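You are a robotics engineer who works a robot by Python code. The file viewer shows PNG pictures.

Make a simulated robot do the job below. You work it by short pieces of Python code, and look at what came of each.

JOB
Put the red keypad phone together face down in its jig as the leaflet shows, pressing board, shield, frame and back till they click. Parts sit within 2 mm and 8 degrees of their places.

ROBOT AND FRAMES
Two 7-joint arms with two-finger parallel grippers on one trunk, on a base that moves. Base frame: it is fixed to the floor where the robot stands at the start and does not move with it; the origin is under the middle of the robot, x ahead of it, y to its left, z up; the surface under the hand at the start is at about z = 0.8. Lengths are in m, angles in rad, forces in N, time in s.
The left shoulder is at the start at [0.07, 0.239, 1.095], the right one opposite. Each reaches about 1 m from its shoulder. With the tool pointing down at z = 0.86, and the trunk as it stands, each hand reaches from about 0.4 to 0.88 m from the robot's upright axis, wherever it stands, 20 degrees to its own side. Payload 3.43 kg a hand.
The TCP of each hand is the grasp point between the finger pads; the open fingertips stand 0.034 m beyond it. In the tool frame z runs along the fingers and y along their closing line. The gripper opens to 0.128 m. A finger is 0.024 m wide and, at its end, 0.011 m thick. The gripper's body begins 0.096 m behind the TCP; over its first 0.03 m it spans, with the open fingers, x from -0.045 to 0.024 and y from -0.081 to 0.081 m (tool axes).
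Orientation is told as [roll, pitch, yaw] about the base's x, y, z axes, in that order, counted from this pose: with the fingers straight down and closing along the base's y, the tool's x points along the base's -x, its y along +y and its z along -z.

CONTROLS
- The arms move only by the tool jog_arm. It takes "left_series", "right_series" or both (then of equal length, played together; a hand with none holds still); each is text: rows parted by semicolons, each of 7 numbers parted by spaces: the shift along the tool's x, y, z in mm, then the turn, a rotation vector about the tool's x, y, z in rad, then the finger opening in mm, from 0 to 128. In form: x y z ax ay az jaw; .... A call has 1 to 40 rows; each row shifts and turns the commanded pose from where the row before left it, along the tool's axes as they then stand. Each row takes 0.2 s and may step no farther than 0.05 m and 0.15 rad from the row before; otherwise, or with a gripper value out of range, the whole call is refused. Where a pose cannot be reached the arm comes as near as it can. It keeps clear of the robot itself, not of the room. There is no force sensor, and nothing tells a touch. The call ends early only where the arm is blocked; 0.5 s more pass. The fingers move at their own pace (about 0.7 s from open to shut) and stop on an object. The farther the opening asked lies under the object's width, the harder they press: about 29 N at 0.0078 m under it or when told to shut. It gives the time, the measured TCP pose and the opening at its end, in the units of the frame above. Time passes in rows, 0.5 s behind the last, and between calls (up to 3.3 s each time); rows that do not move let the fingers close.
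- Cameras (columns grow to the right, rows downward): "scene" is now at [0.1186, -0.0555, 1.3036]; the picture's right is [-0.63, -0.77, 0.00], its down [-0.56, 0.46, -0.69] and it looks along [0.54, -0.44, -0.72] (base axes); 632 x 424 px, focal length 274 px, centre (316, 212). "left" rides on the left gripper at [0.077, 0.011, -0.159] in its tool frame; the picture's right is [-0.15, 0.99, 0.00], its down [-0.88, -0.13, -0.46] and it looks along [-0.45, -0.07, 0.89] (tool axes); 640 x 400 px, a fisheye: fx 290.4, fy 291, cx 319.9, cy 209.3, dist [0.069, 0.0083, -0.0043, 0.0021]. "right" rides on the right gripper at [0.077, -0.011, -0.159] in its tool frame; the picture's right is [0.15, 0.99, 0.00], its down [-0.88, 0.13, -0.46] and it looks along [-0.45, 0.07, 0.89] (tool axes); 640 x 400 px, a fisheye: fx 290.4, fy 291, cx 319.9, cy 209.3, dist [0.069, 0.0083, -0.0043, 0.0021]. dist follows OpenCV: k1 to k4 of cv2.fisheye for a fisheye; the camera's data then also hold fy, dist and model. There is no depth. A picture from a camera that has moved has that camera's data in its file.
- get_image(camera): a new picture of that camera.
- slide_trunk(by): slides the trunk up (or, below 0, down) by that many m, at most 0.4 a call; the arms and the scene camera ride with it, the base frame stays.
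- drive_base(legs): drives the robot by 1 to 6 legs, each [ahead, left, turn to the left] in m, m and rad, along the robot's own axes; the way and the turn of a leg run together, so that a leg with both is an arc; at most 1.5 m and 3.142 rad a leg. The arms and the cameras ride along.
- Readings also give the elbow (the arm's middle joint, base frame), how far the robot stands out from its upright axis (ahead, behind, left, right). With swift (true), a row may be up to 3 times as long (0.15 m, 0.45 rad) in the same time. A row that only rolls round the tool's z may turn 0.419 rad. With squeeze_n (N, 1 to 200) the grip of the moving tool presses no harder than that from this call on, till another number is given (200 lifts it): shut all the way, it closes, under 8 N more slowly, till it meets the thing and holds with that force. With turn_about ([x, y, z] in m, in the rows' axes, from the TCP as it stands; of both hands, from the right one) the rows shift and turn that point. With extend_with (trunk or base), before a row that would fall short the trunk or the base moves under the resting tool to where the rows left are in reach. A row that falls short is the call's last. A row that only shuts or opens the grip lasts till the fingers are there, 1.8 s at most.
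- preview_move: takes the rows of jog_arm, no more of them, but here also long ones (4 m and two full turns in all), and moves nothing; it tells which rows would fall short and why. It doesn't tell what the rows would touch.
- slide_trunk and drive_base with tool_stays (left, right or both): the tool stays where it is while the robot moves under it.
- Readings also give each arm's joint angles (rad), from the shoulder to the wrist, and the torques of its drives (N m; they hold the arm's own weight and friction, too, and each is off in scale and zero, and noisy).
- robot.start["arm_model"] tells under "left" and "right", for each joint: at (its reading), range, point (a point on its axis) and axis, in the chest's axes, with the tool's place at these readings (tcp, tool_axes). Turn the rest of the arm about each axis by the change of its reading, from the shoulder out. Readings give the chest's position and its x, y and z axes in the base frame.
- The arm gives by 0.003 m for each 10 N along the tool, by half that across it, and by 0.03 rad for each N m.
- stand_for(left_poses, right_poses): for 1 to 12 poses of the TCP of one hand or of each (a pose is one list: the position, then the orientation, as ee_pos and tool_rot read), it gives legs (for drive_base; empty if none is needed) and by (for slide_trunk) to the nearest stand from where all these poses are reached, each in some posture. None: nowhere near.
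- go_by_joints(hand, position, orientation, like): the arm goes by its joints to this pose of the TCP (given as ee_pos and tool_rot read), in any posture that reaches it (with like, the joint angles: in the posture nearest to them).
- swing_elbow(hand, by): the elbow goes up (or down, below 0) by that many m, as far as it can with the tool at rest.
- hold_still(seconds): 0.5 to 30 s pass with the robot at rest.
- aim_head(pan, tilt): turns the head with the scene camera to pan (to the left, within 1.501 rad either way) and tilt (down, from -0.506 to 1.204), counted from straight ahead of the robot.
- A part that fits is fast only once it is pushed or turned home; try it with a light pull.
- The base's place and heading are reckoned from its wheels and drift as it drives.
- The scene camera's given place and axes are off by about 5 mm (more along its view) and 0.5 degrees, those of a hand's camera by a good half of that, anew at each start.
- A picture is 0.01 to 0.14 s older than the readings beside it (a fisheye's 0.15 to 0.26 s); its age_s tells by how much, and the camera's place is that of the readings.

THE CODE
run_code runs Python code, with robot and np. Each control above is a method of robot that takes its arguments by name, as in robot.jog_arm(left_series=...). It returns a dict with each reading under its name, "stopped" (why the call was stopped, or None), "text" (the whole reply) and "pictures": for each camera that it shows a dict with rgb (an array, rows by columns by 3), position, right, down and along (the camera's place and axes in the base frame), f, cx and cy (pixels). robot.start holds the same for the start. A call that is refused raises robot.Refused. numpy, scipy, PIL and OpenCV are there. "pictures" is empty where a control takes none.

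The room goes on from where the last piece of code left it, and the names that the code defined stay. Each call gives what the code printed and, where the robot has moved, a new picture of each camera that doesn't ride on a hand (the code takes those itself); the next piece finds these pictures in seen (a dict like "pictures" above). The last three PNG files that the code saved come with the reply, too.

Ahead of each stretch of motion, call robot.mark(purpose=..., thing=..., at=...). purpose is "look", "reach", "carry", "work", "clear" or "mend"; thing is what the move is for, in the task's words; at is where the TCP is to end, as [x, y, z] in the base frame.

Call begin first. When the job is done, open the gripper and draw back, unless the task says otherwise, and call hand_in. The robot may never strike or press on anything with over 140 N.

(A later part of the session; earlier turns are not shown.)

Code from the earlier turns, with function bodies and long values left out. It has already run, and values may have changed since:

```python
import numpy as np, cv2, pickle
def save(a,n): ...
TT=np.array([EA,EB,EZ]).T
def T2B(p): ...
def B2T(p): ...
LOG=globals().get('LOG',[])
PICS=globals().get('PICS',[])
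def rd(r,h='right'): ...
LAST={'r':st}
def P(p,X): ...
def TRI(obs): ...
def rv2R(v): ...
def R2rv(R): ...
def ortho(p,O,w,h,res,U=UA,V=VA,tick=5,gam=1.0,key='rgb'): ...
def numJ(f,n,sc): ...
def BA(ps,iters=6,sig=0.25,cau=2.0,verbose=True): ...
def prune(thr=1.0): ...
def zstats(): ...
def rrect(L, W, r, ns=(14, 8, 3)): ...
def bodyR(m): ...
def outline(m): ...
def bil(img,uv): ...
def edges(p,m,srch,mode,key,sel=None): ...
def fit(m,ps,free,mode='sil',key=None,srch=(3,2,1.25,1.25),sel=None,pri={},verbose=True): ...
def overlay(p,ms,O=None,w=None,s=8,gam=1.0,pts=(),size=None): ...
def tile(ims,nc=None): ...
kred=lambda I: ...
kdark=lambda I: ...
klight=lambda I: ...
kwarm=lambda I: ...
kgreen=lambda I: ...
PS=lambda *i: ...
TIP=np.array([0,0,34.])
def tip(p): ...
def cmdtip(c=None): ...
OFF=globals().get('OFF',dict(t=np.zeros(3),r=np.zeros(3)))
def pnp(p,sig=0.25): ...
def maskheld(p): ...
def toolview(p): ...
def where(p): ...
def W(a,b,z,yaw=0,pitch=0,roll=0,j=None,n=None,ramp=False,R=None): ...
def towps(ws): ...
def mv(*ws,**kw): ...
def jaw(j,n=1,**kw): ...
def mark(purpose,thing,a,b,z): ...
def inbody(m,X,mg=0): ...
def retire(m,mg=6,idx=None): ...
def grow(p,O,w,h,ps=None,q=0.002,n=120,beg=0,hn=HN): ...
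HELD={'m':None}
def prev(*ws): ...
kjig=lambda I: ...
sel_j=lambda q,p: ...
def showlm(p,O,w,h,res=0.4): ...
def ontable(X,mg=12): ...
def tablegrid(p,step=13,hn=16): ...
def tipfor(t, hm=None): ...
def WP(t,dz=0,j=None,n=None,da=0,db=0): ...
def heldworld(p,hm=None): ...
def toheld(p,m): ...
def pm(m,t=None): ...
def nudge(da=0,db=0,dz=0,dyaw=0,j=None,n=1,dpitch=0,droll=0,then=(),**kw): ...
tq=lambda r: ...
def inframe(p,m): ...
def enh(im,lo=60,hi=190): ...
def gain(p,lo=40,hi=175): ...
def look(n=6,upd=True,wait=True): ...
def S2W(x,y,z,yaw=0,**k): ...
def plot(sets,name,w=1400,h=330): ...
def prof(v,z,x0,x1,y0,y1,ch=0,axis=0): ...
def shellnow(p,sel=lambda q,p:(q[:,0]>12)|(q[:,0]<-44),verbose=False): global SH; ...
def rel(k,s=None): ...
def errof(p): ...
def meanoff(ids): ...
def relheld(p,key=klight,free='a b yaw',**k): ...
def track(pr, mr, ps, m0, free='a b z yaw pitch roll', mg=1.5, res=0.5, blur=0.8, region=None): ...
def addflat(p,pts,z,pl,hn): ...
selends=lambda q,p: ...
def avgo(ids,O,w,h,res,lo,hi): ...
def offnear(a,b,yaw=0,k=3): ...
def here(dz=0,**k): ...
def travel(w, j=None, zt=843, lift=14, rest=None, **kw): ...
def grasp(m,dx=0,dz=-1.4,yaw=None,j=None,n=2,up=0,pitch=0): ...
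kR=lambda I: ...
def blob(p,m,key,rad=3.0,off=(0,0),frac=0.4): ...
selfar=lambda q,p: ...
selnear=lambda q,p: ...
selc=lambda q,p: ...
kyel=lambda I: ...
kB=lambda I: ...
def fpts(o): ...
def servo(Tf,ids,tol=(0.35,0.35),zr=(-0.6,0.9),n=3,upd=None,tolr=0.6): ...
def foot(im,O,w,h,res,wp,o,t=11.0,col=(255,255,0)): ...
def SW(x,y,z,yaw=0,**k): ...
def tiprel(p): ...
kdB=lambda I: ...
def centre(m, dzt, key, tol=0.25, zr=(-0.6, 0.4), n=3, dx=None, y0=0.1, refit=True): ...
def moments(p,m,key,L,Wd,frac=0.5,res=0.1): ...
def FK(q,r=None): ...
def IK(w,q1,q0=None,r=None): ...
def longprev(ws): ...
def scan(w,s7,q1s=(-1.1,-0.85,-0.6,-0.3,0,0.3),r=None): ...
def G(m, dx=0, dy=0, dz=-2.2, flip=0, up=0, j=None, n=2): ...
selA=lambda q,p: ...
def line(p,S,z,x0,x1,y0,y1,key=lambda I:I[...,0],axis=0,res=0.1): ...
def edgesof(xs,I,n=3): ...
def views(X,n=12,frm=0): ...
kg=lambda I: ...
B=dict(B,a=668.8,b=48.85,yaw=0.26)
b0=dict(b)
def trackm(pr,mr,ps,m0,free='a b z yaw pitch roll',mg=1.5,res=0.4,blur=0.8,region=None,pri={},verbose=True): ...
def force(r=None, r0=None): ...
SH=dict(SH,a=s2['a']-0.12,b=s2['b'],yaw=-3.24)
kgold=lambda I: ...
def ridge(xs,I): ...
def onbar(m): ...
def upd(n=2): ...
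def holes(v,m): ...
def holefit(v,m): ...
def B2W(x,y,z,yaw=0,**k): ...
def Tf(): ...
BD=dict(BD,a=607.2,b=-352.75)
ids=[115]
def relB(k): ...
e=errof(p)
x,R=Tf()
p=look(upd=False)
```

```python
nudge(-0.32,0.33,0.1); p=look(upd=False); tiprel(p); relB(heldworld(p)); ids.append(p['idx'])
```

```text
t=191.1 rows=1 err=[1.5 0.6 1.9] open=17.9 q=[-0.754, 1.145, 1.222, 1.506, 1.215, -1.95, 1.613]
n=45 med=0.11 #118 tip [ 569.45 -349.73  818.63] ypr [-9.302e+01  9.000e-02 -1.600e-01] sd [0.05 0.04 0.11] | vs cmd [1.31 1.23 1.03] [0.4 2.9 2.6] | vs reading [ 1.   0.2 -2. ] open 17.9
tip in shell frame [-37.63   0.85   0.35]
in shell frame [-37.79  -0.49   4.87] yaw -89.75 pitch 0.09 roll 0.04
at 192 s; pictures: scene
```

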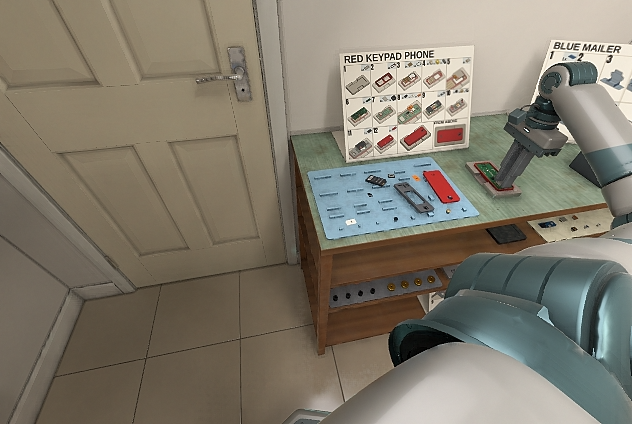

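```python
QS=np.radians(0.1)
def qint(r): return np.round(np.array(r['right_joint angles'])/QS).astype(int)
def fktip(q,r):
    t,R,_=FK(q,r); return B2T(t)*1000+TT.T@R@TIP,TT.T@R
for grp in ((87,88,89),(94,95,96,97,98,99),(100,101,102),(104,105,106,107),(111,112,113,114),(115,116,117,118)):
    r0=PICS[grp[0]]['rd']
    for i in grp:
        q=PICS[i]; r=q['rd']; t,R=tip(q); f,Rf=fktip(qint(r)*QS,r0); ct,cR=cmdtip(q['cmd']['right'])
        print(i,qint(r),'frac',np.abs(np.array(r['right_joint angles'])/QS-qint(r)).max().round(2),'tip-FK',(t-f).round(2),'tip-cmd',(t-ct).round(2),'chest',r['chest position'])
    print()
```

```text
87 [-491  813  608  661  799 -976    5] frac 0.28 tip-FK [ 3.62  0.11 -5.02] tip-cmd [ 1.6  -0.7   0.64] chest [0.0768, 0.2513, 1.0914]
88 [-490  809  605  661  803 -972   -2] frac 0.29 tip-FK [ 3.57  0.26 -4.78] tip-cmd [ 1.45 -0.61  0.48] chest [0.0767, 0.2513, 1.0914]
89 [-491  809  604  661  803 -973   -2] frac 0.29 tip-FK [ 4.17  0.48 -4.28] tip-cmd [ 0.81 -0.66 -0.02] chest [0.0767, 0.2513, 1.0914]

94 [ -354   734   592   745   699 -1072    -5] frac 0.16 tip-FK [ 4.08  0.08 -3.62] tip-cmd [-0.07  0.25  0.5 ] chest [0.0766, 0.2516, 1.0926]
95 [ -354   733   587   744   700 -1067    -5] frac 0.28 tip-FK [ 3.94 -0.13 -3.43] tip-cmd [-0.39  0.56  0.42] chest [0.0766, 0.2516, 1.0926]
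96 [ -353   735   585   740   701 -1066    -6] frac 0.27 tip-FK [ 4.33  0.09 -3.2 ] tip-cmd [0.44 0.63 0.71] chest [0.0766, 0.2516, 1.0926]
97 [ -353   735   585   740   701 -1066    -6] frac 0.27 tip-FK [ 4.35  0.12 -3.2 ] tip-cmd [0.96 0.66 0.86] chest [0.0766, 0.2516, 1.0926]
98 [ -353   733   588   743   699 -1068    -6] frac 0.27 tip-FK [ 4.28  0.21 -3.82] tip-cmd [0.22 0.7  0.85] chest [0.0766, 0.2516, 1.0926]
99 [ -353   734   586   741   700 -1067    -6] frac 0.27 tip-FK [ 4.16  0.17 -3.57] tip-cmd [0.34 0.51 0.47] chest [0.0766, 0.2516, 1.0926]

100 [-500 1090  387 1053  985 -745  555] frac 0.25 tip-FK [ 3.57 -0.18 -4.29] tip-cmd [-0.45  0.24  1.2 ] chest [0.0787, 0.2524, 1.0951]
101 [-512 1095  383 1048  983 -730  554] frac 0.26 tip-FK [ 2.96 -0.47 -4.88] tip-cmd [0.59 0.42 1.52] chest [0.0787, 0.2523, 1.0951]
102 [-512 1094  382 1048  983 -729  553] frac 0.22 tip-FK [ 2.71 -0.42 -5.06] tip-cmd [0.36 0.09 1.23] chest [0.0786, 0.2524, 1.0951]

104 [ -432   713   662   788   718 -1074    18] frac 0.28 tip-FK [ 3.32 -0.77 -4.41] tip-cmd [1.25 0.11 1.78] chest [0.0775, 0.2519, 1.0931]
105 [ -432   712   655   786   719 -1072    14] frac 0.25 tip-FK [ 3.52 -0.51 -3.87] tip-cmd [ 0.35 -0.09  1.43] chest [0.0775, 0.2519, 1.0931]
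106 [ -431   713   654   786   720 -1071    15] frac 0.26 tip-FK [ 2.63 -0.74 -4.94] tip-cmd [0.48 0.21 0.97] chest [0.0775, 0.2519, 1.0931]
107 [ -431   714   654   784   720 -1072    14] frac 0.26 tip-FK [ 3.14 -0.55 -4.47] tip-cmd [ 0.88 -0.18  1.83] chest [0.0775, 0.2519, 1.0931]

111 [-616 1216  337  667 1266 -889  278] frac 0.24 tip-FK [ 3.45  0.97 -4.36] tip-cmd [ 0.25 -0.36  0.38] chest [0.0784, 0.2517, 1.0902]
112 [-610 1225  305  681 1279 -860  280] frac 0.25 tip-FK [ 2.94  0.14 -1.43] tip-cmd [0.53 0.17 0.39] chest [0.0798, 0.2525, 1.0948]
113 [-610 1225  305  681 1279 -860  280] frac 0.25 tip-FK [ 2.9   0.13 -1.43] tip-cmd [0.64 0.7  0.63] chest [0.0798, 0.2525, 1.0948]
114 [-613 1226  305  678 1281 -862  278] frac 0.27 tip-FK [ 3.63  0.26 -0.41] tip-cmd [0.78 0.25 0.61] chest [0.0795, 0.2525, 1.0948]

115 [ -432   658   706   867   698 -1124   929] frac 0.24 tip-FK [ 3.48 -0.02 -3.41] tip-cmd [0.87 2.01 1.76] chest [0.0771, 0.252, 1.0937]
116 [ -431   656   700   865   696 -1118   926] frac 0.17 tip-FK [ 3.27 -0.37 -4.08] tip-cmd [0.87 2.07 1.49] chest [0.077, 0.252, 1.0937]
117 [ -432   656   700   863   696 -1117   924] frac 0.27 tip-FK [ 3.65 -0.38 -3.64] tip-cmd [1.13 1.64 1.16] chest [0.0771, 0.252, 1.0937]
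118 [ -432   655   702   864   695 -1118   924] frac 0.18 tip-FK [ 4.09  0.07 -4.25] tip-cmd [1.31 1.23 1.03] chest [0.0771, 0.252, 1.0937]
at 192 s; pictures: none, as the robot has not moved
```

```python
nudge(0.0,0.22,0.12); p=look(upd=False); tiprel(p); relB(heldworld(p)); ids.append(p['idx'])
```

```text
t=191.9 rows=1 err=[0.4 1.3 3.2] open=17.9 q=[-0.754, 1.143, 1.225, 1.508, 1.213, -1.951, 1.613]
n=46 med=0.10 #119 tip [ 568.7  -349.7   819.13] ypr [-9.303e+01  8.000e-02 -1.500e-01] sd [0.05 0.04 0.1 ] | vs cmd [0.56 1.03 1.41] [0.2 2.7 2.5] | vs reading [ 0.3  0.3 -1.5] open 17.9
tip in shell frame [-38.38   0.83   0.85]
in shell frame [-38.54  -0.51   5.37] yaw -89.75 pitch 0.08 roll 0.05
at 192 s; pictures: scene
```

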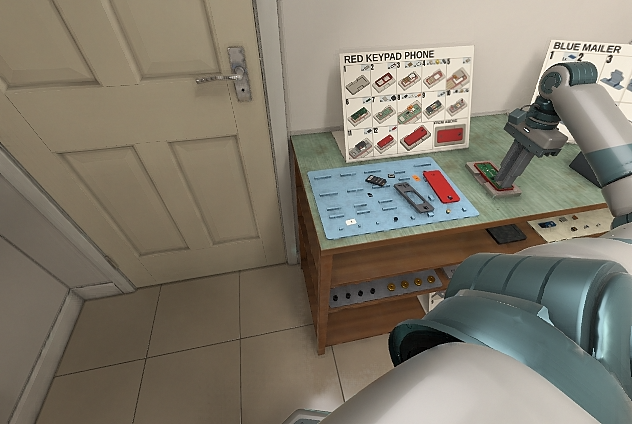

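```python
nudge(0.3,0.42,-0.2); p=look(upd=False); tiprel(p); relB(heldworld(p)); ids.append(p['idx'])
```

```text
t=192.7 rows=1 err=[0.1 0.9 3.4] open=17.9 q=[-0.754, 1.143, 1.225, 1.508, 1.213, -1.951, 1.613]
n=47 med=0.09 #120 tip [ 568.72 -349.7   819.15] ypr [-9.303e+01  9.000e-02 -1.500e-01] sd [0.05 0.04 0.1 ] | vs cmd [0.28 0.62 1.63] [0.4 2.7 2.5] | vs reading [ 0.3  0.3 -1.5] open 17.9
tip in shell frame [-38.36   0.83   0.87]
in shell frame [-38.52  -0.5    5.39] yaw -89.75 pitch 0.09 roll 0.05
at 193 s; pictures: scene
```

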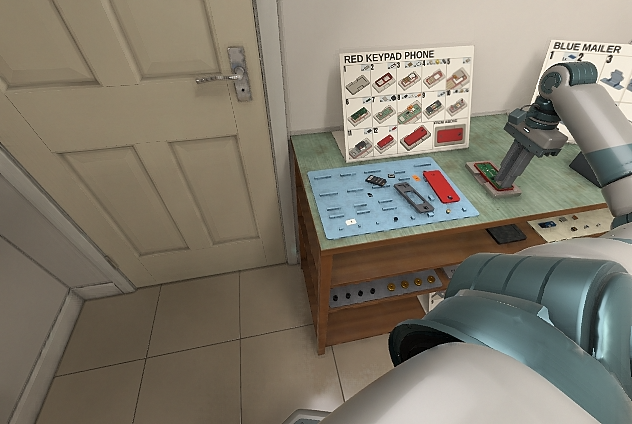

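```python
def jac(r):
    q=np.array(r['right_joint angles']); t0,R0_=fktip(q,r); out=[]
    for i in range(7):
        t,R=fktip(q+np.eye(7)[i]*QS,r); out.append(np.r_[t-t0,R2rv(R@R0_.T)*1000])
    return np.array(out)
np.set_printoptions(suppress=True,linewidth=200)
for grp in ((94,95,96,97,98,99),(104,105,106,107),(115,116,117,118,119,120)):
    Jq=jac(PICS[grp[1]]['rd']); print(Jq.round(2))
    for i,k in zip(grp[:-1],grp[1:]):
        t0,Ra=tip(PICS[i]); t1,Rb=tip(PICS[k]); c0,cRa=cmdtip(PICS[i]['cmd']['right']); c1,cRb=cmdtip(PICS[k]['cmd']['right'])
        d=np.r_[t1-t0,R2rv(Rb@Ra.T)*1000]
        print(i,k,'cmd',(c1-c0).round(2),'moved',d.round(2),'dq',qint(PICS[k]['rd'])-qint(PICS[i]['rd']),'read',(B2T(np.array(PICS[k]['rd']['right_ee_pos'])-PICS[i]['rd']['right_ee_pos'])*1000).round(1),'cam',(B2T(PICS[k]['position']-PICS[i]['position'])*1000).round(1))
```

```text
[[ 0.42  0.22  0.39  0.82 -1.54  0.  ]
 [ 0.62  0.15  0.87 -1.26 -0.67  1.01]
 [ 0.26 -0.05  0.55  0.53 -1.61 -0.41]
 [ 0.18  0.42  0.21 -0.51 -0.57  1.57]
 [ 0.02  0.45 -0.    1.67 -0.09  0.51]
 [ 0.47 -0.03  0.   -0.09 -1.74  0.01]
 [ 0.    0.   -0.    0.01 -0.01 -1.75]]
94 95 cmd [ 0.47 -0.49 -3.54] moved [ 0.15 -0.18 -3.62 -0.19  0.41  0.16] dq [ 0 -1 -5 -1  1  5  0] read [-1.4  0.6 -3.8] cam [-1.2 -0.6 -2.8]
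95 96 cmd [ 0.48 -0.47  0.15] moved [ 1.32 -0.4   0.44 -0.13 -0.01  0.  ] dq [ 1  2 -2 -4  1  1 -1] read [ 2.  -0.4  1.2] cam [0.7 1.1 0.3]
96 97 cmd [-0.5  -0.   -0.15] moved [ 0.01  0.03  0.    0.02 -0.3   0.03] dq [0 0 0 0 0 0 0] read [-0.1 -0.  -0.1] cam [-0.   0.1 -0.1]
97 98 cmd [-0.25 -0.   -0.1 ] moved [-0.99  0.03 -0.11  0.19 -0.29 -0.  ] dq [ 0 -2  3  3 -2 -2  0] read [-1.1  0.5 -1.5] cam [-0.4 -1.4  0. ]
98 99 cmd [0. 0. 0.] moved [ 0.12 -0.19 -0.38  0.23  1.59 -0.09] dq [ 0  1 -2 -2  1  1  0] read [-1.7 -0.6  0.1] cam [ 0.6 -0.3 -0.4]
[[ 0.42  0.22  0.35  0.82 -1.54  0.  ]
 [ 0.68  0.25  0.77 -1.12 -0.6   1.19]
 [ 0.26 -0.07  0.56  0.44 -1.64 -0.41]
 [ 0.16  0.42  0.19 -0.5  -0.53  1.59]
 [ 0.01  0.45  0.    1.67 -0.05  0.51]
 [ 0.47 -0.01 -0.   -0.05 -1.74 -0.  ]
 [ 0.    0.   -0.   -0.01  0.   -1.75]]
104 105 cmd [-0.77  0.28 -4.22] moved [-1.67  0.09 -4.56  1.46  9.14  6.61] dq [ 0 -1 -7 -2  1  2 -4] read [-2.7 -0.9 -5.3] cam [-0.1  0.2 -3.9]
105 106 cmd [ 0.3   0.45 -0.05] moved [ 0.43  0.74 -0.51 -0.04 -0.04  0.06] dq [ 1  1 -1  0  1  1  1] read [ 0.   1.2 -0.6] cam [ 0.  -0.3  0.5]
106 107 cmd [0. 0. 0.] moved [ 0.4  -0.39  0.86  0.53  1.25  0.03] dq [ 0  1  0 -2  0 -1 -1] read [0.1 0.2 0.3] cam [ 0.1  0.9 -1. ]
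[[ 0.42  0.22  0.3   0.82 -1.54  0.  ]
 [ 0.68  0.2   0.74 -1.13 -0.6   1.19]
 [ 0.22 -0.14  0.56  0.31 -1.63 -0.53]
 [ 0.14  0.39  0.21 -0.62 -0.61  1.52]
 [ 0.    0.44  0.    1.62 -0.01  0.65]
 [ 0.47 -0.    0.   -0.01 -1.75 -0.  ]
 [ 0.   -0.    0.    0.    0.   -1.75]]
115 116 cmd [ 0.11 -1.42 -5.34] moved [ 0.11 -1.36 -5.61 -0.19 -0.3   0.37] dq [ 1 -2 -6 -2 -2  6 -3] read [ 0.7 -0.7 -6.2] cam [-0.2 -1.3 -6.9]
116 117 cmd [-0.12 -0.58  0.05] moved [ 0.14 -1.01 -0.28  0.44 -0.07  0.34] dq [-1  0  0 -2  0  1 -2] read [ 0.3 -1.9 -0.4] cam [0.  0.8 0.6]
117 118 cmd [-0.32  0.33  0.1 ] moved [-0.14 -0.08 -0.02 -0.32  0.37 -0.15] dq [ 0 -1  2  1 -1 -1  0] read [-1.2  0.9  1.4] cam [-0.8 -2.4  0.6]
118 119 cmd [0.   0.22 0.12] moved [-0.75  0.02  0.5  -0.24 -0.15 -0.14] dq [0 0 0 0 0 0 0] read [-0.1 -0.   0. ] cam [-0.1 -0.   0. ]
119 120 cmd [ 0.3   0.42 -0.2 ] moved [0.02 0.01 0.02 0.2  0.01 0.05] dq [0 0 0 0 0 0 0] read [0. 0. 0.] cam [0. 0. 0.]
at 193 s; pictures: none, as the robot has not moved
```

```python
def aim(Tf,ids,dz=0,w=None):
    e=[errof(PICS[i]) for i in ids]; OFF['t']=np.average([q[0] for q in e],0,w); OFF['r']=errof(PICS[-1])[1]
    x,R=Tf(); st=x+[0,0,dz]-OFF['t']-cmdtip()[0]; print('step',st.round(2))
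    dr=np.degrees(R2rv(tip(PICS[-1])[1]@R.T))
    if np.abs(dr).max()<0.5: R=rv2R(OFF['r'])@cmdtip()[1]
    mv(W(*(x+[0,0,dz]),R=R)); q=look(upd=False); return q
p=aim(Tf,[115,116,117,119],dz=-0.35,w=[0.6,0.8,1,1.4]); tiprel(p); relB(heldworld(p))
```

```text
step [ 0.01 -0.45 -0.26]
t=193.5 rows=1 err=[0.1 1.4 3.6] open=17.9 q=[-0.754, 1.143, 1.225, 1.508, 1.213, -1.951, 1.613]
n=47 med=0.11 #121 tip [ 568.89 -349.85  818.64] ypr [-93.02   0.09  -0.14] sd [0.05 0.04 0.1 ] | vs cmd [0.44 0.92 1.38] [0.5 2.6 2.7] | vs reading [ 0.3  0.3 -1.6] open 17.9
tip in shell frame [-38.18   0.69   0.36]
in shell frame [-38.34  -0.64   4.88] yaw -89.74 pitch 0.09 roll 0.06
at 194 s; pictures: scene
```

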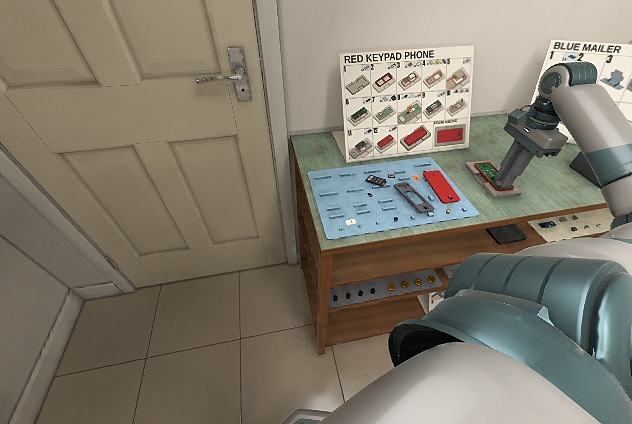

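```python
R_=[q for q in PICS[26:] if q.get('cam')=='right' and 'C' in q]
def feats(q):
    t,R=tip(q); pm_,Rm,o=rd(q['rd']); tcp=t-R@TIP
    f,Rf=fktip(qint(q['rd'])*QS,q['rd'])
    return dict(off=errof(q)[0],ee=tcp-B2T(pm_)*1000,cam=q['C']-B2T(q['position'])*1000,fk=t-f)
groups=[]; g=[R_[0]]
for q0,q1 in zip(R_[:-1],R_[1:]):
    if np.linalg.norm(tip(q0)[0]-tip(q1)[0])<16 and np.linalg.norm(R2rv(tip(q0)[1].T@tip(q1)[1]))<0.1 and not q1.get('contact') and not q0.get('contact'): g.append(q1)
    else: groups.append(g); g=[q1]
groups.append(g); groups=[g for g in groups if len(g)>=3]; print([[q['idx'] for q in g] for g in groups])
for key in ('ee','cam','fk','off'):
  for lag in (0,1):
    X=[];Y=[]
    for g in groups:
        F=[feats(q) for q in g]; x=np.array([f[key] for f in F]); y=np.array([f['off'] for f in F])
        if lag: x,y=x[:-1],y[1:]
        X.append(x-x.mean(0)); Y.append(y-y.mean(0))
    X=np.vstack(X);Y=np.vstack(Y)
    print(key,lag,len(X),'corr',[round(np.corrcoef(X[:,k],Y[:,k])[0,1],2) for k in range(3)],'sdX',X.std(0).round(2),'sdY',Y.std(0).round(2))
```

```text
[[26, 27, 28], [29, 30, 31, 32, 33, 34, 35, 36, 37, 38, 39, 40, 41, 42, 43, 44, 45, 46, 47], [48, 49, 50], [51, 52, 53], [54, 55, 56, 57], [58, 59, 60], [61, 62, 63], [64, 65, 66, 67, 68, 69, 70, 71, 72], [77, 78, 79], [87, 88, 89, 90], [91, 92, 93], [94, 95, 96, 97, 98, 99], [100, 101, 102], [104, 105, 106, 107], [111, 112, 113, 114], [115, 116, 117, 118, 119, 120, 121]]
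ee 0 81 corr [np.float64(0.02), np.float64(0.22), np.float64(0.07)] sdX [0.54 0.45 0.48] sdY [0.35 0.35 0.34]
ee 1 65 corr [np.float64(-0.01), np.float64(-0.04), np.float64(-0.26)] sdX [0.5  0.46 0.47] sdY [0.3  0.3  0.32]
cam 0 81 corr [np.float64(-0.0), np.float64(-0.12), np.float64(-0.08)] sdX [0.53 0.63 0.48] sdY [0.35 0.35 0.34]
cam 1 65 corr [np.float64(-0.06), np.float64(-0.34), np.float64(-0.04)] sdX [0.52 0.59 0.43] sdY [0.3  0.3  0.32]
fk 0 81 corr [np.float64(-0.09), np.float64(-0.1), np.float64(0.15)] sdX [0.32 0.25 0.31] sdY [0.35 0.35 0.34]
fk 1 65 corr [np.float64(-0.21), np.float64(-0.16), np.float64(0.01)] sdX [0.33 0.25 0.33] sdY [0.3  0.3  0.32]
off 0 81 corr [np.float64(1.0), np.float64(1.0), np.float64(1.0)] sdX [0.35 0.35 0.34] sdY [0.35 0.35 0.34]
off 1 65 corr [np.float64(0.22), np.float64(0.35), np.float64(0.3)] sdX [0.36 0.35 0.36] sdY [0.3  0.3  0.32]
at 194 s; pictures: none, as the robot has not moved
```

```python
nudge(0.22,0.55,0.25); p=look(upd=False); tiprel(p); relB(heldworld(p)); ids.append(p['idx'])
```

```text
t=194.3 rows=1 err=[0.  0.7 3. ] open=17.9 q=[-0.754, 1.143, 1.223, 1.508, 1.213, -1.951, 1.613]
n=46 med=0.11 #122 tip [ 568.39 -349.22  817.95] ypr [-93.01   0.04  -0.16] sd [0.05 0.04 0.11] | vs cmd [-0.28  0.99  0.43] [-0.4  2.8  2.8] | vs reading [-0.5  0.3 -1.6] open 17.9
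tip in shell frame [-38.72   1.29  -0.34]
in shell frame [-38.87  -0.04   4.19] yaw -89.74 pitch 0.04 roll 0.04
at 195 s; pictures: scene
```

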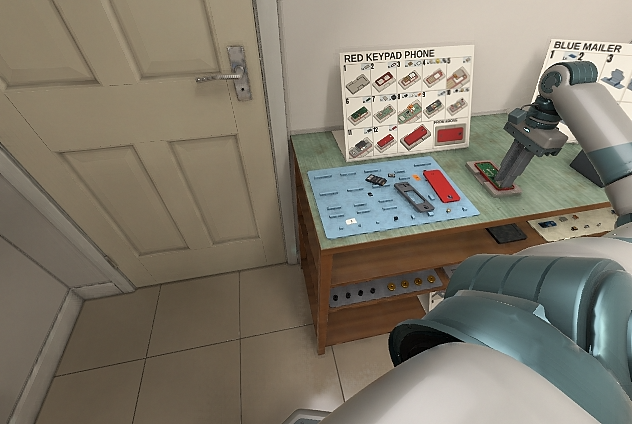

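```python
nudge(0.45,-0.02,0.55); p=look(upd=False); tiprel(p); relB(heldworld(p)); ids.append(p['idx'])
```

```text
t=195.3 rows=1 err=[0.7 0.6 1.4] open=17.9 q=[-0.787, 1.148, 1.239, 1.51, 1.232, -1.937, 1.62]
n=48 med=0.10 #123 tip [ 568.64 -349.37  818.58] ypr [-93.02   0.09  -0.15] sd [0.05 0.04 0.1 ] | vs cmd [-0.48  0.87  0.52] [0.4 2.7 2.7] | vs reading [-0.5  0.4 -1.4] open 17.9
tip in shell frame [-38.46   1.16   0.3 ]
in shell frame [-38.62  -0.18   4.82] yaw -89.74 pitch 0.09 roll 0.05
at 196 s; pictures: scene
```

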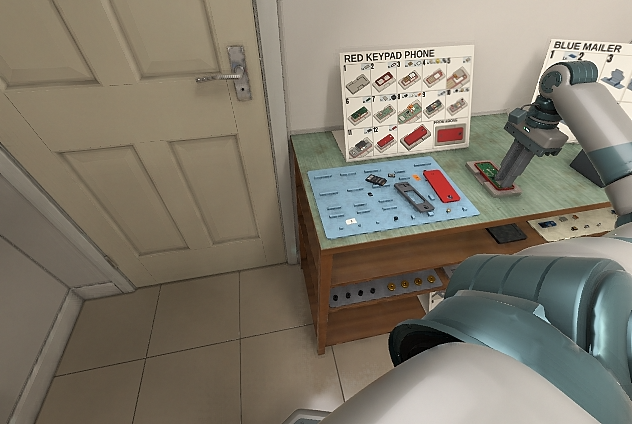

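```python
nudge(0.55,0.1,0.35); p=look(upd=False); tiprel(p); relB(heldworld(p)); ids.append(p['idx'])
print('fence left',ridge(*line(p,BD,0.8,-45,-31,13.6,18,key=kgold,axis=1)), edgesof(*line(p,BD,0.8,-52,-24,14.3,15.4,key=kgold),2))
bb=trackm(PICS[116],BD,[p],BD,free='a b yaw',mg=3)
```

```text
t=196.3 rows=1 err=[ 0.3 -0.6  2.2] open=17.9 q=[-0.787, 1.152, 1.237, 1.506, 1.234, -1.937, 1.62]
n=45 med=0.12 #124 tip [ 569.82 -349.69  819.12] ypr [-93.01   0.1   -0.15] sd [0.05 0.04 0.11] | vs cmd [0.15 0.45 0.71] [0.6 2.7 2.7] | vs reading [-0.1  0.7 -1. ] open 17.9
tip in shell frame [-37.27   0.91   0.84]
in shell frame [-37.43  -0.43   5.36] yaw -89.74 pitch 0.1 roll 0.05
fence left 14.57 [(-48.6, 24.0), (-27.7, -33.0)]
track rms 0.32 n 13188 a=607.30 b=-352.97 z=814.86 yaw=-3.08 pitch=0.00 roll=0.00
at 197 s; pictures: scene
```

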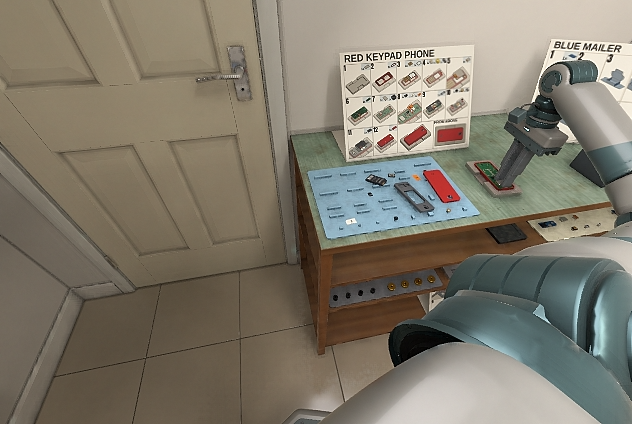

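```python
BD=dict(BD,a=607.2,b=-352.88,yaw=-3.08)
def fence(p): return ridge(*line(p,BD,0.8,-45,-31,13.6,18,key=kgold,axis=1)), edgesof(*line(p,BD,0.8,-52,-24,14.3,15.4,key=kgold),2)
print(fence(p),fence(PICS[116])); relB(heldworld(p))
nudge(-0.55,0.3,0.15); p=look(upd=False); tiprel(p); relB(heldworld(p)); print(fence(p))
```

```text
(14.76, [(-48.7, 27.0), (-27.7, -35.0)]) (15.09, [(-48.5, 38.0), (-27.8, -34.0)])
in shell frame [-37.44  -0.17   5.36] yaw -89.93 pitch 0.1 roll 0.05
t=197.4 rows=1 err=[-0.3  2.5  2. ] open=17.9 q=[-0.787, 1.15, 1.237, 1.51, 1.234, -1.937, 1.621]
n=46 med=0.10 #125 tip [ 569.23 -348.68  818.69] ypr [-93.03   0.05  -0.14] sd [0.05 0.04 0.1 ] | vs cmd [0.1  1.16 0.12] [-0.3  2.6  2.5] | vs reading [-0.2 -0.9 -1.3] open 17.9
tip in shell frame [-37.92   1.88   0.41]
in shell frame [-38.08   0.81   4.93] yaw -89.95 pitch 0.05 roll 0.06
(15.02, [(-48.5, 30.0), (-27.5, -33.0)])
at 198 s; pictures: scene
```

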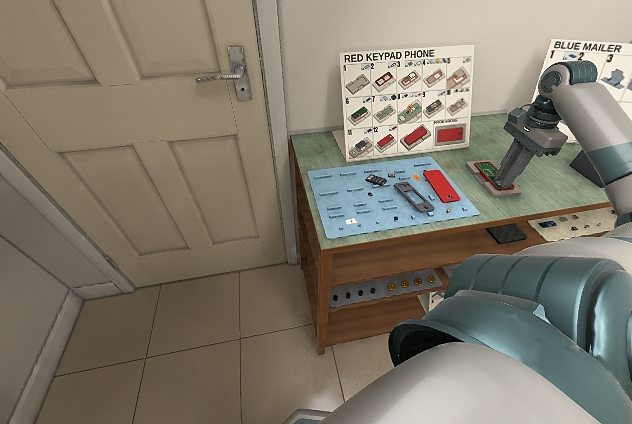

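```python
import itertools
Jq=jac(PICS[119]['rd']); DQ=np.array(list(itertools.product(range(-3,4),repeat=7)),np.int8); DD=DQ@Jq
sg=np.array([.06,.06,.08,.3,.3,.25])
for i in range(116,125):
    k=i+1; t0,Ra=tip(PICS[i]); t1,Rb=tip(PICS[k]); d=np.r_[t1-t0,R2rv(Rb@Ra.T)*1000]
    c=(((DD-d)/sg)**2).sum(1)+0.3*(DQ.astype(float)**2).sum(1); j=c.argmin()
    c0=cmdtip(PICS[i]['cmd']['right'])[0]; c1=cmdtip(PICS[k]['cmd']['right'])[0]
    print(i,k,'cmd',(c1-c0).round(2),'moved',d.round(2),DQ[j],round(c[j],1),'| readings',qint(PICS[k]['rd'])-qint(PICS[i]['rd']),'base',T2B(t1).round(2),T2B(c1).round(2))
for l in LOG[-11:]: print(l[4]['right_joint torques'],l[4]['chest position'],l[4]['robot x, y, heading'],l[4]['right_ee_pos'])
```

```text
116 117 cmd [-0.12 -0.58  0.05] moved [ 0.14 -1.01 -0.28  0.44 -0.07  0.34] [ 1  0  0 -2 -1  0 -2] 12.0 | readings [-1  0  0 -2  0  1 -2] base [ 387.69 -544.41  818.66] [ 386.01 -545.48  817.5 ]
117 118 cmd [-0.32  0.33  0.1 ] moved [-0.14 -0.08 -0.02 -0.32  0.37 -0.15] [0 0 0 0 0 0 0] 9.9 | readings [ 0 -1  2  1 -1 -1  0] base [ 387.54 -544.43  818.63] [ 385.85 -545.05  817.6 ]
118 119 cmd [0.   0.22 0.12] moved [-0.75  0.02  0.5  -0.24 -0.15 -0.14] [-1 -1  2  2  0 -1  1] 19.9 | readings [0 0 0 0 0 0 0] base [ 386.85 -544.11  819.13] [ 385.93 -544.85  817.72]
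119 120 cmd [ 0.3   0.42 -0.2 ] moved [0.02 0.01 0.02 0.2  0.01 0.05] [0 0 0 0 0 0 0] 0.7 | readings [0 0 0 0 0 0 0] base [ 386.87 -544.12  819.15] [ 386.37 -544.58  817.52]
120 121 cmd [ 0.01 -0.45 -0.26] moved [ 0.17 -0.15 -0.51  0.1  -0.16  0.14] [-2  0  0  0  1  2  0] 14.5 | readings [ 0  0 -1  0  0  0  0] base [ 386.97 -544.32  818.64] [ 386.21 -544.99  817.27]
121 122 cmd [0.22 0.55 0.25] moved [-0.5   0.63 -0.7  -0.91  0.29  0.14] [ 0 -1 -1  2  0  0  1] 24.2 | readings [-14   2   6   2   8   6   4] base [ 386.76 -543.55  817.95] [ 386.63 -544.57  817.52]
122 123 cmd [ 0.45 -0.02  0.55] moved [ 0.24 -0.15  0.64  0.81 -0.14 -0.13] [-1  1  1 -1  1  0  0] 8.4 | readings [-5  2  3 -1  3  2  0] base [ 386.93 -543.78  818.58] [ 387.03 -544.77  818.07]
123 124 cmd [0.55 0.1  0.35] moved [ 1.18 -0.32  0.54  0.25 -0.03  0.08] [ 1  2 -1 -3  0  0 -1] 13.6 | readings [ 0  1 -1 -3  0  0  0] base [ 387.89 -544.54  819.12] [ 387.58 -544.89  818.42]
124 125 cmd [-0.55  0.3   0.15] moved [-0.59  1.01 -0.43 -0.88 -0.08 -0.26] [ 1 -1 -1  3 -1 -1  2] 27.7 | readings [ 0 -1  0  3  1  0  2] base [ 387.74 -543.37  818.69] [ 387.19 -544.4   818.57]
[0.73, 22.74, 8.57, 5.47, 0.1, -0.25, -0.08] [0.0769, 0.2519, 1.0937] [0.0705, 0.2519, 0.085] [0.3877, -0.5421, 0.8601]
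[2.17, 21.91, 7.65, 5.64, 0.2, -0.31, -0.04] [0.077, 0.252, 1.0937] [0.0705, 0.2519, 0.085] [0.388, -0.5431, 0.8541]
[1.51, 22.98, 8.95, 5.28, 0.04, -0.22, -0.19] [0.0771, 0.252, 1.0937] [0.0705, 0.2519, 0.085] [0.3877, -0.5448, 0.8536]
[1.08, 22.08, 8.26, 5.27, 0.21, -0.35, -0.1] [0.0771, 0.252, 1.0937] [0.0705, 0.2519, 0.085] [0.3875, -0.5451, 0.8535]
[0.78, 21.33, 8.58, 5.29, 0.13, -0.3, -0.12] [0.0771, 0.252, 1.0937] [0.0705, 0.2519, 0.085] [0.3868, -0.5438, 0.8549]
[1.23, 22.75, 8.75, 4.7, 0.28, -0.47, -0.07] [0.0771, 0.252, 1.0937] [0.0705, 0.2519, 0.085] [0.3868, -0.5438, 0.8549]
[1.45, 22.11, 8.25, 4.68, 0.04, -0.26, -0.16] [0.0771, 0.252, 1.0937] [0.0705, 0.2519, 0.085] [0.3868, -0.5438, 0.8549]
[1.25, 23.15, 8.25, 5.35, 0.27, -0.38, 0.01] [0.0771, 0.252, 1.0937] [0.0705, 0.2519, 0.085] [0.3869, -0.544, 0.8545]
[1.47, 22.33, 8.53, 5.23, 0.17, -0.44, -0.06] [0.0784, 0.2519, 1.0922] [0.0705, 0.2519, 0.085] [0.3879, -0.5445, 0.8535]
[2.46, 22.45, 8.52, 5.07, 0.19, -0.25, -0.07] [0.0784, 0.2519, 1.0922] [0.0705, 0.2519, 0.085] [0.3876, -0.5456, 0.8546]
[2.57, 21.13, 8.93, 4.57, 0.2, -0.53, -0.02] [0.0783, 0.2519, 1.0922] [0.0705, 0.2519, 0.085] [0.3879, -0.542, 0.8546]
at 198 s; pictures: none, as the robot has not moved
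```

```python
nudge(0.0,-0.55,0.3); p=look(upd=False); tiprel(p); relB(heldworld(p)); print(fence(p))
```

```text
t=198.5 rows=1 err=[0.1 1.5 1.4] open=17.9 q=[-0.787, 1.152, 1.239, 1.506, 1.232, -1.939, 1.62]
n=47 med=0.10 #126 tip [ 569.24 -349.78  819.27] ypr [-93.02   0.09  -0.14] sd [0.05 0.04 0.1 ] | vs cmd [0.11 0.61 0.4 ] [0.3 2.5 2.6] | vs reading [ 0.4 -0.2 -1.4] open 17.9
tip in shell frame [-37.84   0.78   0.99]
in shell frame [-38.01  -0.29   5.51] yaw -89.94 pitch 0.09 roll 0.06
(15.04, [(-48.4, 37.0), (-27.5, -38.0)])
at 199 s; pictures: scene
```

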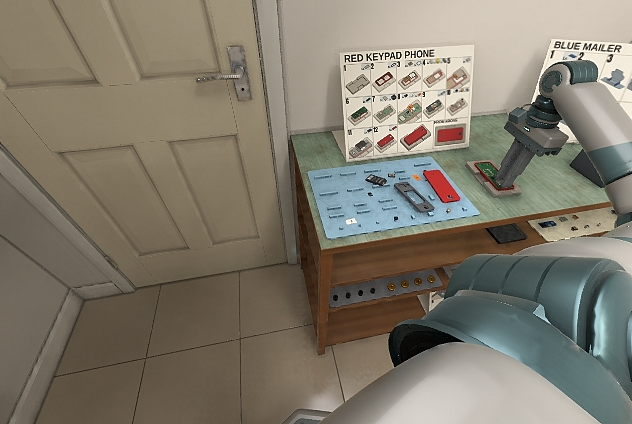

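```python
nudge(0.0,0.33,-0.25); p=look(upd=False); tiprel(p); relB(heldworld(p)); print(fence(p))
```

```text
t=199.2 rows=1 err=[0.1 0.9 1.8] open=17.9 q=[-0.787, 1.152, 1.239, 1.506, 1.232, -1.939, 1.618]
n=48 med=0.11 #127 tip [ 569.22 -349.78  819.24] ypr [-93.02   0.07  -0.14] sd [0.05 0.04 0.1 ] | vs cmd [0.09 0.27 0.62] [0.  2.6 2.6] | vs reading [ 0.4 -0.2 -1.4] open 17.9
tip in shell frame [-37.86   0.78   0.96]
in shell frame [-38.03  -0.3    5.48] yaw -89.94 pitch 0.07 roll 0.06
(15.04, [(-48.4, 35.0), (-27.5, -36.0)])
at 200 s; pictures: scene
```

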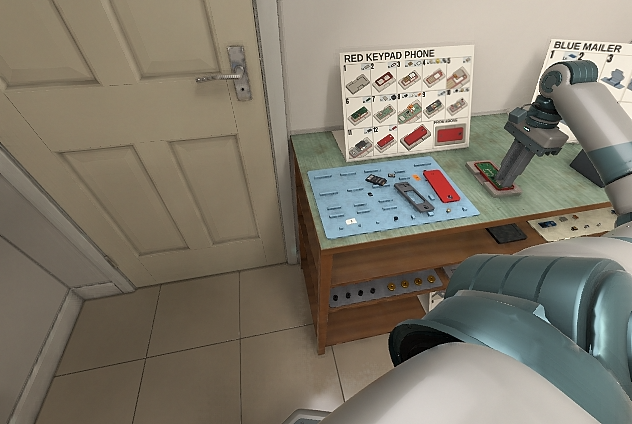

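```python
mark('clear','shield',569.2,-349.8,819.2)
jaw(22); hm=HELD['m']; HELD['m']=None
p=look(upd=False); tiprel(p)
s=B2W(-38,0,2.2,-90,L=28,W=18,h=0,r=1)
print(holes(p,s).round(2)[:,:2].tolist(),fence(p))
save(tile([ortho(inframe(p,BD),np.array([-38,0,1.5]),50,36,0.05,tick=2,gam=0.8)]),'a.png')
```

```text
t=200.3 open=21.6 stopped=None
n=47 med=0.11 #128 tip [ 569.48 -349.94  818.8 ] ypr [-93.01   0.12  -0.23] sd [0.05 0.04 0.11] | vs cmd [0.36 0.11 0.19] [0.9 4.  2.8] | vs reading [ 0.5 -0.2 -1.4] open 21.6
tip in shell frame [-37.59   0.64   0.52]
[[11.48, 5.91], [11.19, -6.0], [-10.63, 6.19], [-10.41, -6.04]] (14.89, [(-48.5, 36.0), (-27.4, -39.0)])
at 201 s; pictures: scene, a.png
```

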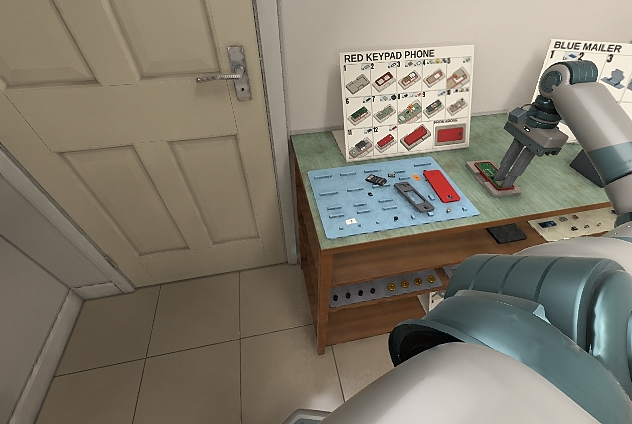

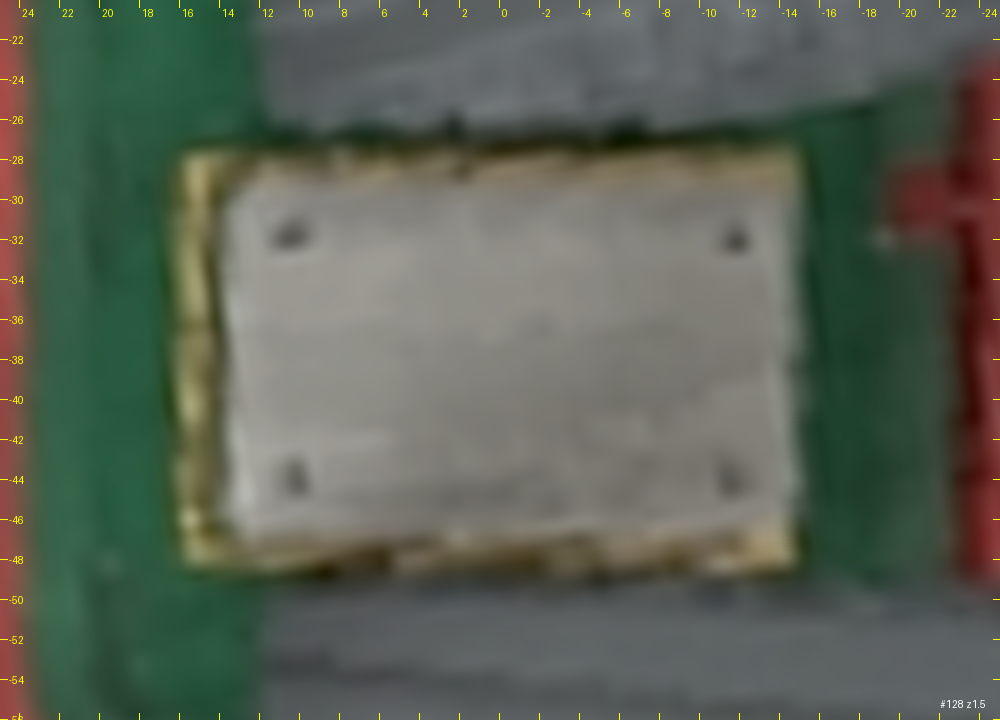

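```python
SREF=p; r0=LAST['r']
mark('work','shield',569.3,-350.5,816.6)
jaw(3,squeeze_n=200)
OFF['t']=np.array([0.25,0.6,0.4])
c=B2W(-38,0.1,0); R=rv2R(OFF['r'])@cmdtip()[1]
mv(W(c['a'],c['b']-0.1,817.0,R=R,n=1),W(c['a'],c['b']+0.3,816.0,R=R,n=1),W(c['a'],c['b']+0.3,810.4,R=R,n=3))
p=look(upd=False); p['contact']=True; tiprel(p); print(force(None,r0))
```

```text
t=201.4 open=3.5 stopped=None
t=202.8 rows=5 err=[0.5 1.2 8.8] open=3.5 q=[-0.784, 1.152, 1.23, 1.503, 1.227, -1.93, 1.616]
n=47 med=0.12 #129 tip [ 569.63 -350.21  817.63] ypr [-92.99  -0.09   0.01] sd [0.05 0.04 0.11] | vs cmd [0.62 0.83 7.63] [-2.8  0.   3.2] | vs reading [-0.  -0.9 -0.9] open 3.5
tip in shell frame [-37.43   0.38  -0.65]
[-0.4 -3.8 17.3]
at 203 s; pictures: scene
```

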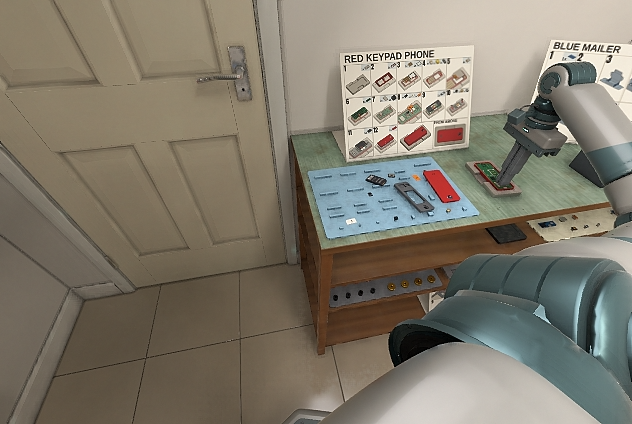

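```python
pl=p
mark('clear','shield',569.3,-350,824)
nudge(0,0,7.0,n=2,then=[(0,0,3.0,3,1)]); jaw(22)
p=look(upd=False); tiprel(p)
print(holes(p,s).round(2)[:,:2].tolist(),fence(p))
save(tile([ortho(inframe(q,BD),np.array([-38,0,1.5]),46,30,0.07,tick=2,gam=0.8) for q in (SREF,pl,p)],2),'a.png')
```

```text
t=204.3 rows=3 err=[0. 0. 2.] open=3.5 q=[-0.78, 1.154, 1.239, 1.501, 1.23, -1.944, 1.614]
t=204.9 open=22.3 stopped=None
n=49 med=0.11 #130 tip [ 569.87 -350.56  821.34] ypr [-93.     0.17  -0.35] sd [0.05 0.04 0.1 ] | vs cmd [0.86 0.48 1.34] [2.1 6.1 2.9] | vs reading [ 0.3  0.3 -1.1] open 22.3
tip in shell frame [-37.17   0.04   3.06]
[[10.2, 5.83], [10.94, -6.14], [-11.64, 4.57], [-11.25, -7.19]] (15.06, [(-49.2, 37.0), (-28.3, -42.0)])
at 205 s; pictures: scene, a.png
```

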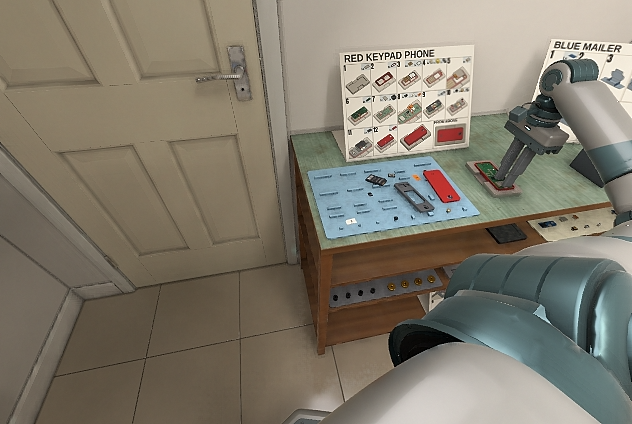

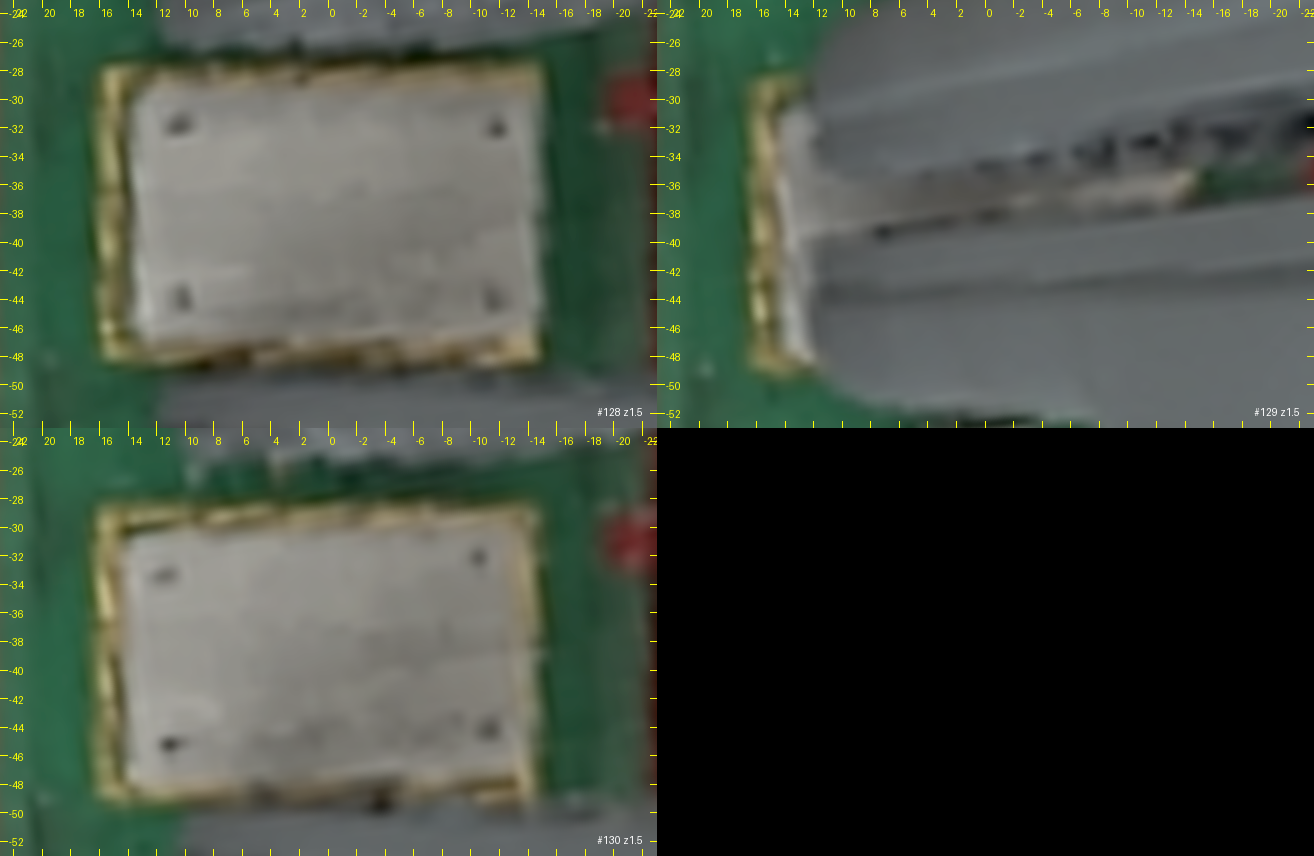

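```python
SH2=fit(SH,[p],'a b yaw',key=kred); SH1=fit(SH,[SREF],'a b yaw',key=kred); SH0=fit(SH,[PICS[115]],'a b yaw',key=kred)
BD=trackm(PICS[116],dict(BD,a=607.2,b=-352.75,yaw=-3.27),[p],BD,free='a b yaw',mg=3,region=lambda x,y:x>-25)
SH=dict(SH,a=BD['a']-0.2,b=BD['b']+0.03,yaw=BD['yaw']+0.03)
vs=views([506,-15,812]); print(vs)
save(tile([overlay(PICS[v[1]],[],O=[506,-15,812],w=16,size=400,gam=0.7) for v in vs[:8]],4),'a.png')
for i in (11,14,92,100,101,107):
    q=PICS[i]; Bq=B if i<103 else b0
    print(i,inframe(q,Bq)['C'].round(0),[ridge(*line(q,Bq,1.0,x-2.5,x+2.5,-3,3,key=lambda I:-I[...,1])) for x in (43,53)],[ridge(*line(q,Bq,1.0,45,51,y-2.5,y+2.5,key=lambda I:-I[...,1],axis=1)) for y in (-5,5)])
```

```text
a=606.43(0.06) b=-352.90(0.04) yaw=-3.19(0.08) | n [89] med 0.26px
a=607.08(0.06) b=-353.00(0.05) yaw=-3.03(0.08) | n [90] med 0.27px
a=607.07(0.06) b=-352.88(0.05) yaw=-3.17(0.08) | n [88] med 0.24px
track rms 0.35 n 12460 a=606.46 b=-352.61 z=814.86 yaw=-3.20 pitch=0.00 roll=0.00 
[(194, 27, (-21, 60, 183)), (200, 56, (-71, 36, 183)), (214, 63, (-70, 84, 184)), (224, 49, (-21, 129, 183)), (247, 8, (33, -10, 244)), (281, 15, (40, -162, 226)), (314, 103, (40, -224, 216)), (570, 2, (53, -371, 430))]
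11 [-96.   8. 235.] [42.72, 52.74] [-4.7, 5.37]
14 [-76.  68. 183.] [42.81, 52.71] [-4.68, 2.93]
92 [ 143. -158.  164.] [42.96, 52.95] [-4.93, 4.95]
100 [-77.  -8. 194.] [42.78, 52.74] [-4.61, 5.27]
101 [-75.  -8. 184.] [42.64, 52.83] [-4.72, 5.13]
107 [-74.  -9. 190.] [42.95, 52.91] [-4.96, 4.91]
at 205 s; pictures: a.png
```

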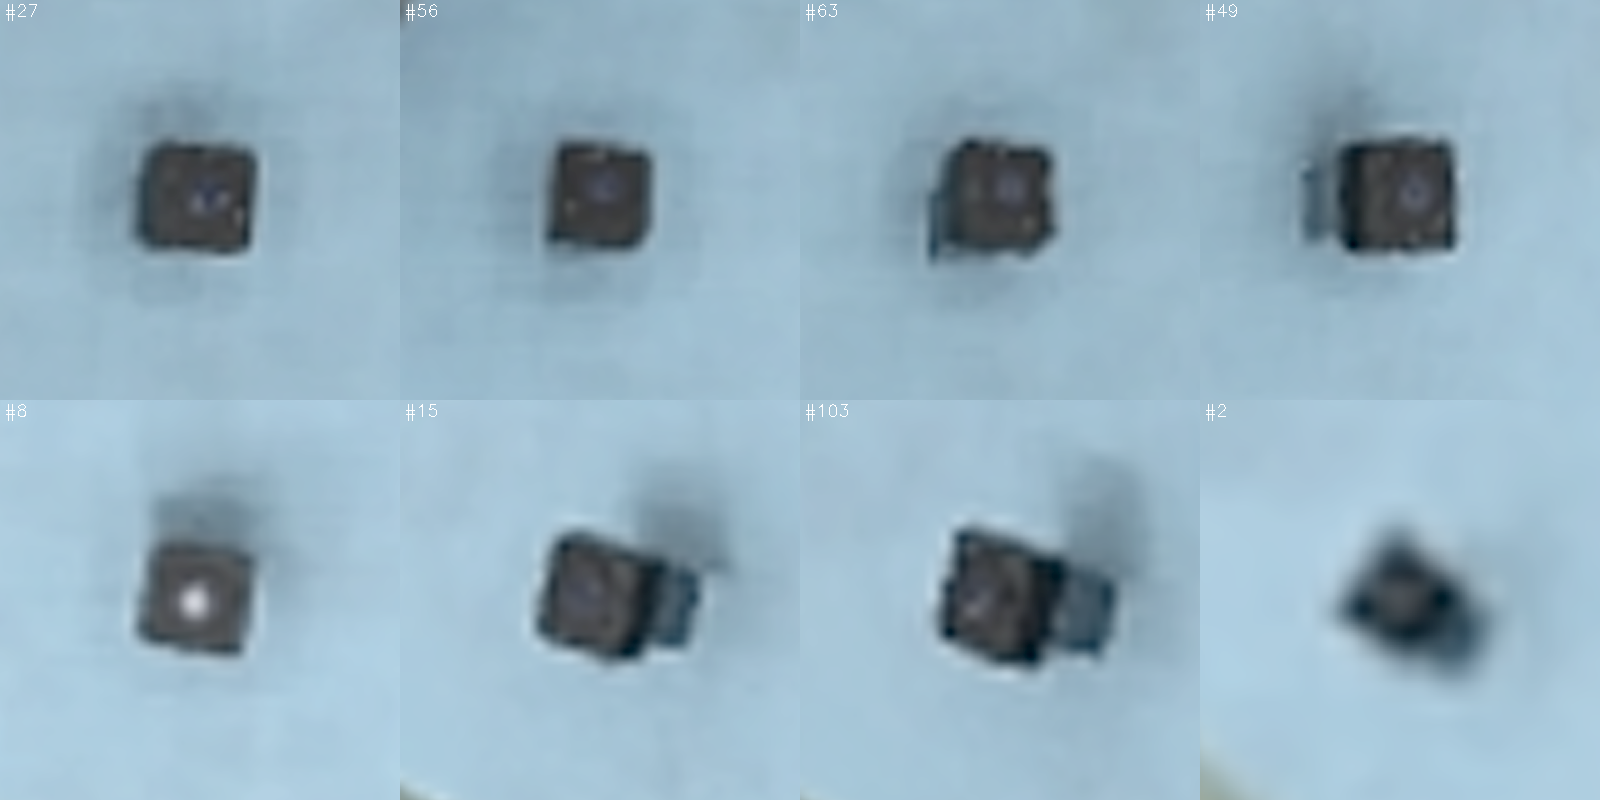

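```python
ps=PS(27,56,63,49,8,15,103,54,26)
Cm=dict(a=506,b=-15,z=812.7,L=8.5,W=8.5,h=3,r=0.6,yaw=0,ns=(4,4,1),al=0.5)
Cm=fit(Cm,ps,'a b z yaw L W h',key=kdark,srch=(2,1.5,1.25))
obs=[]
for i in (27,56,63,49,15,103):
    c=blob(PICS[i],dict(Cm,z=814),lambda I:(I[...,2]-I[...,1])*(I.sum(2)<200)-50*(I.sum(2)>=200),rad=2.6); obs.append((PICS[i],P(PICS[i],c)))
c=blob(PICS[8],dict(Cm,z=814),klight,rad=2.6); obs.append((PICS[8],P(PICS[8],c)))
print(TRI(obs))
save(tile([overlay(q,[Cm],w=10,size=400,gam=0.55) for q in ps[:8]],4),'a.png')
```

```text
a=506.18(0.03) b=-14.82(0.04) z=813.74(0.13) yaw=0.62(0.92) L=8.07(0.07) W=8.12(0.12) h=3.61(0.23) | n [20, 20, 18, 20, 20, 20, 20, 20, 20] med 0.20px
(array([506.16, -14.69, 814.73]), [[0.0, 0.0], [0.1, 0.0], [0.0, 0.2], [-0.2, -0.3], [0.5, 0.1], [-0.5, -0.1], [0.0, 0.0]])
at 205 s; pictures: a.png
```

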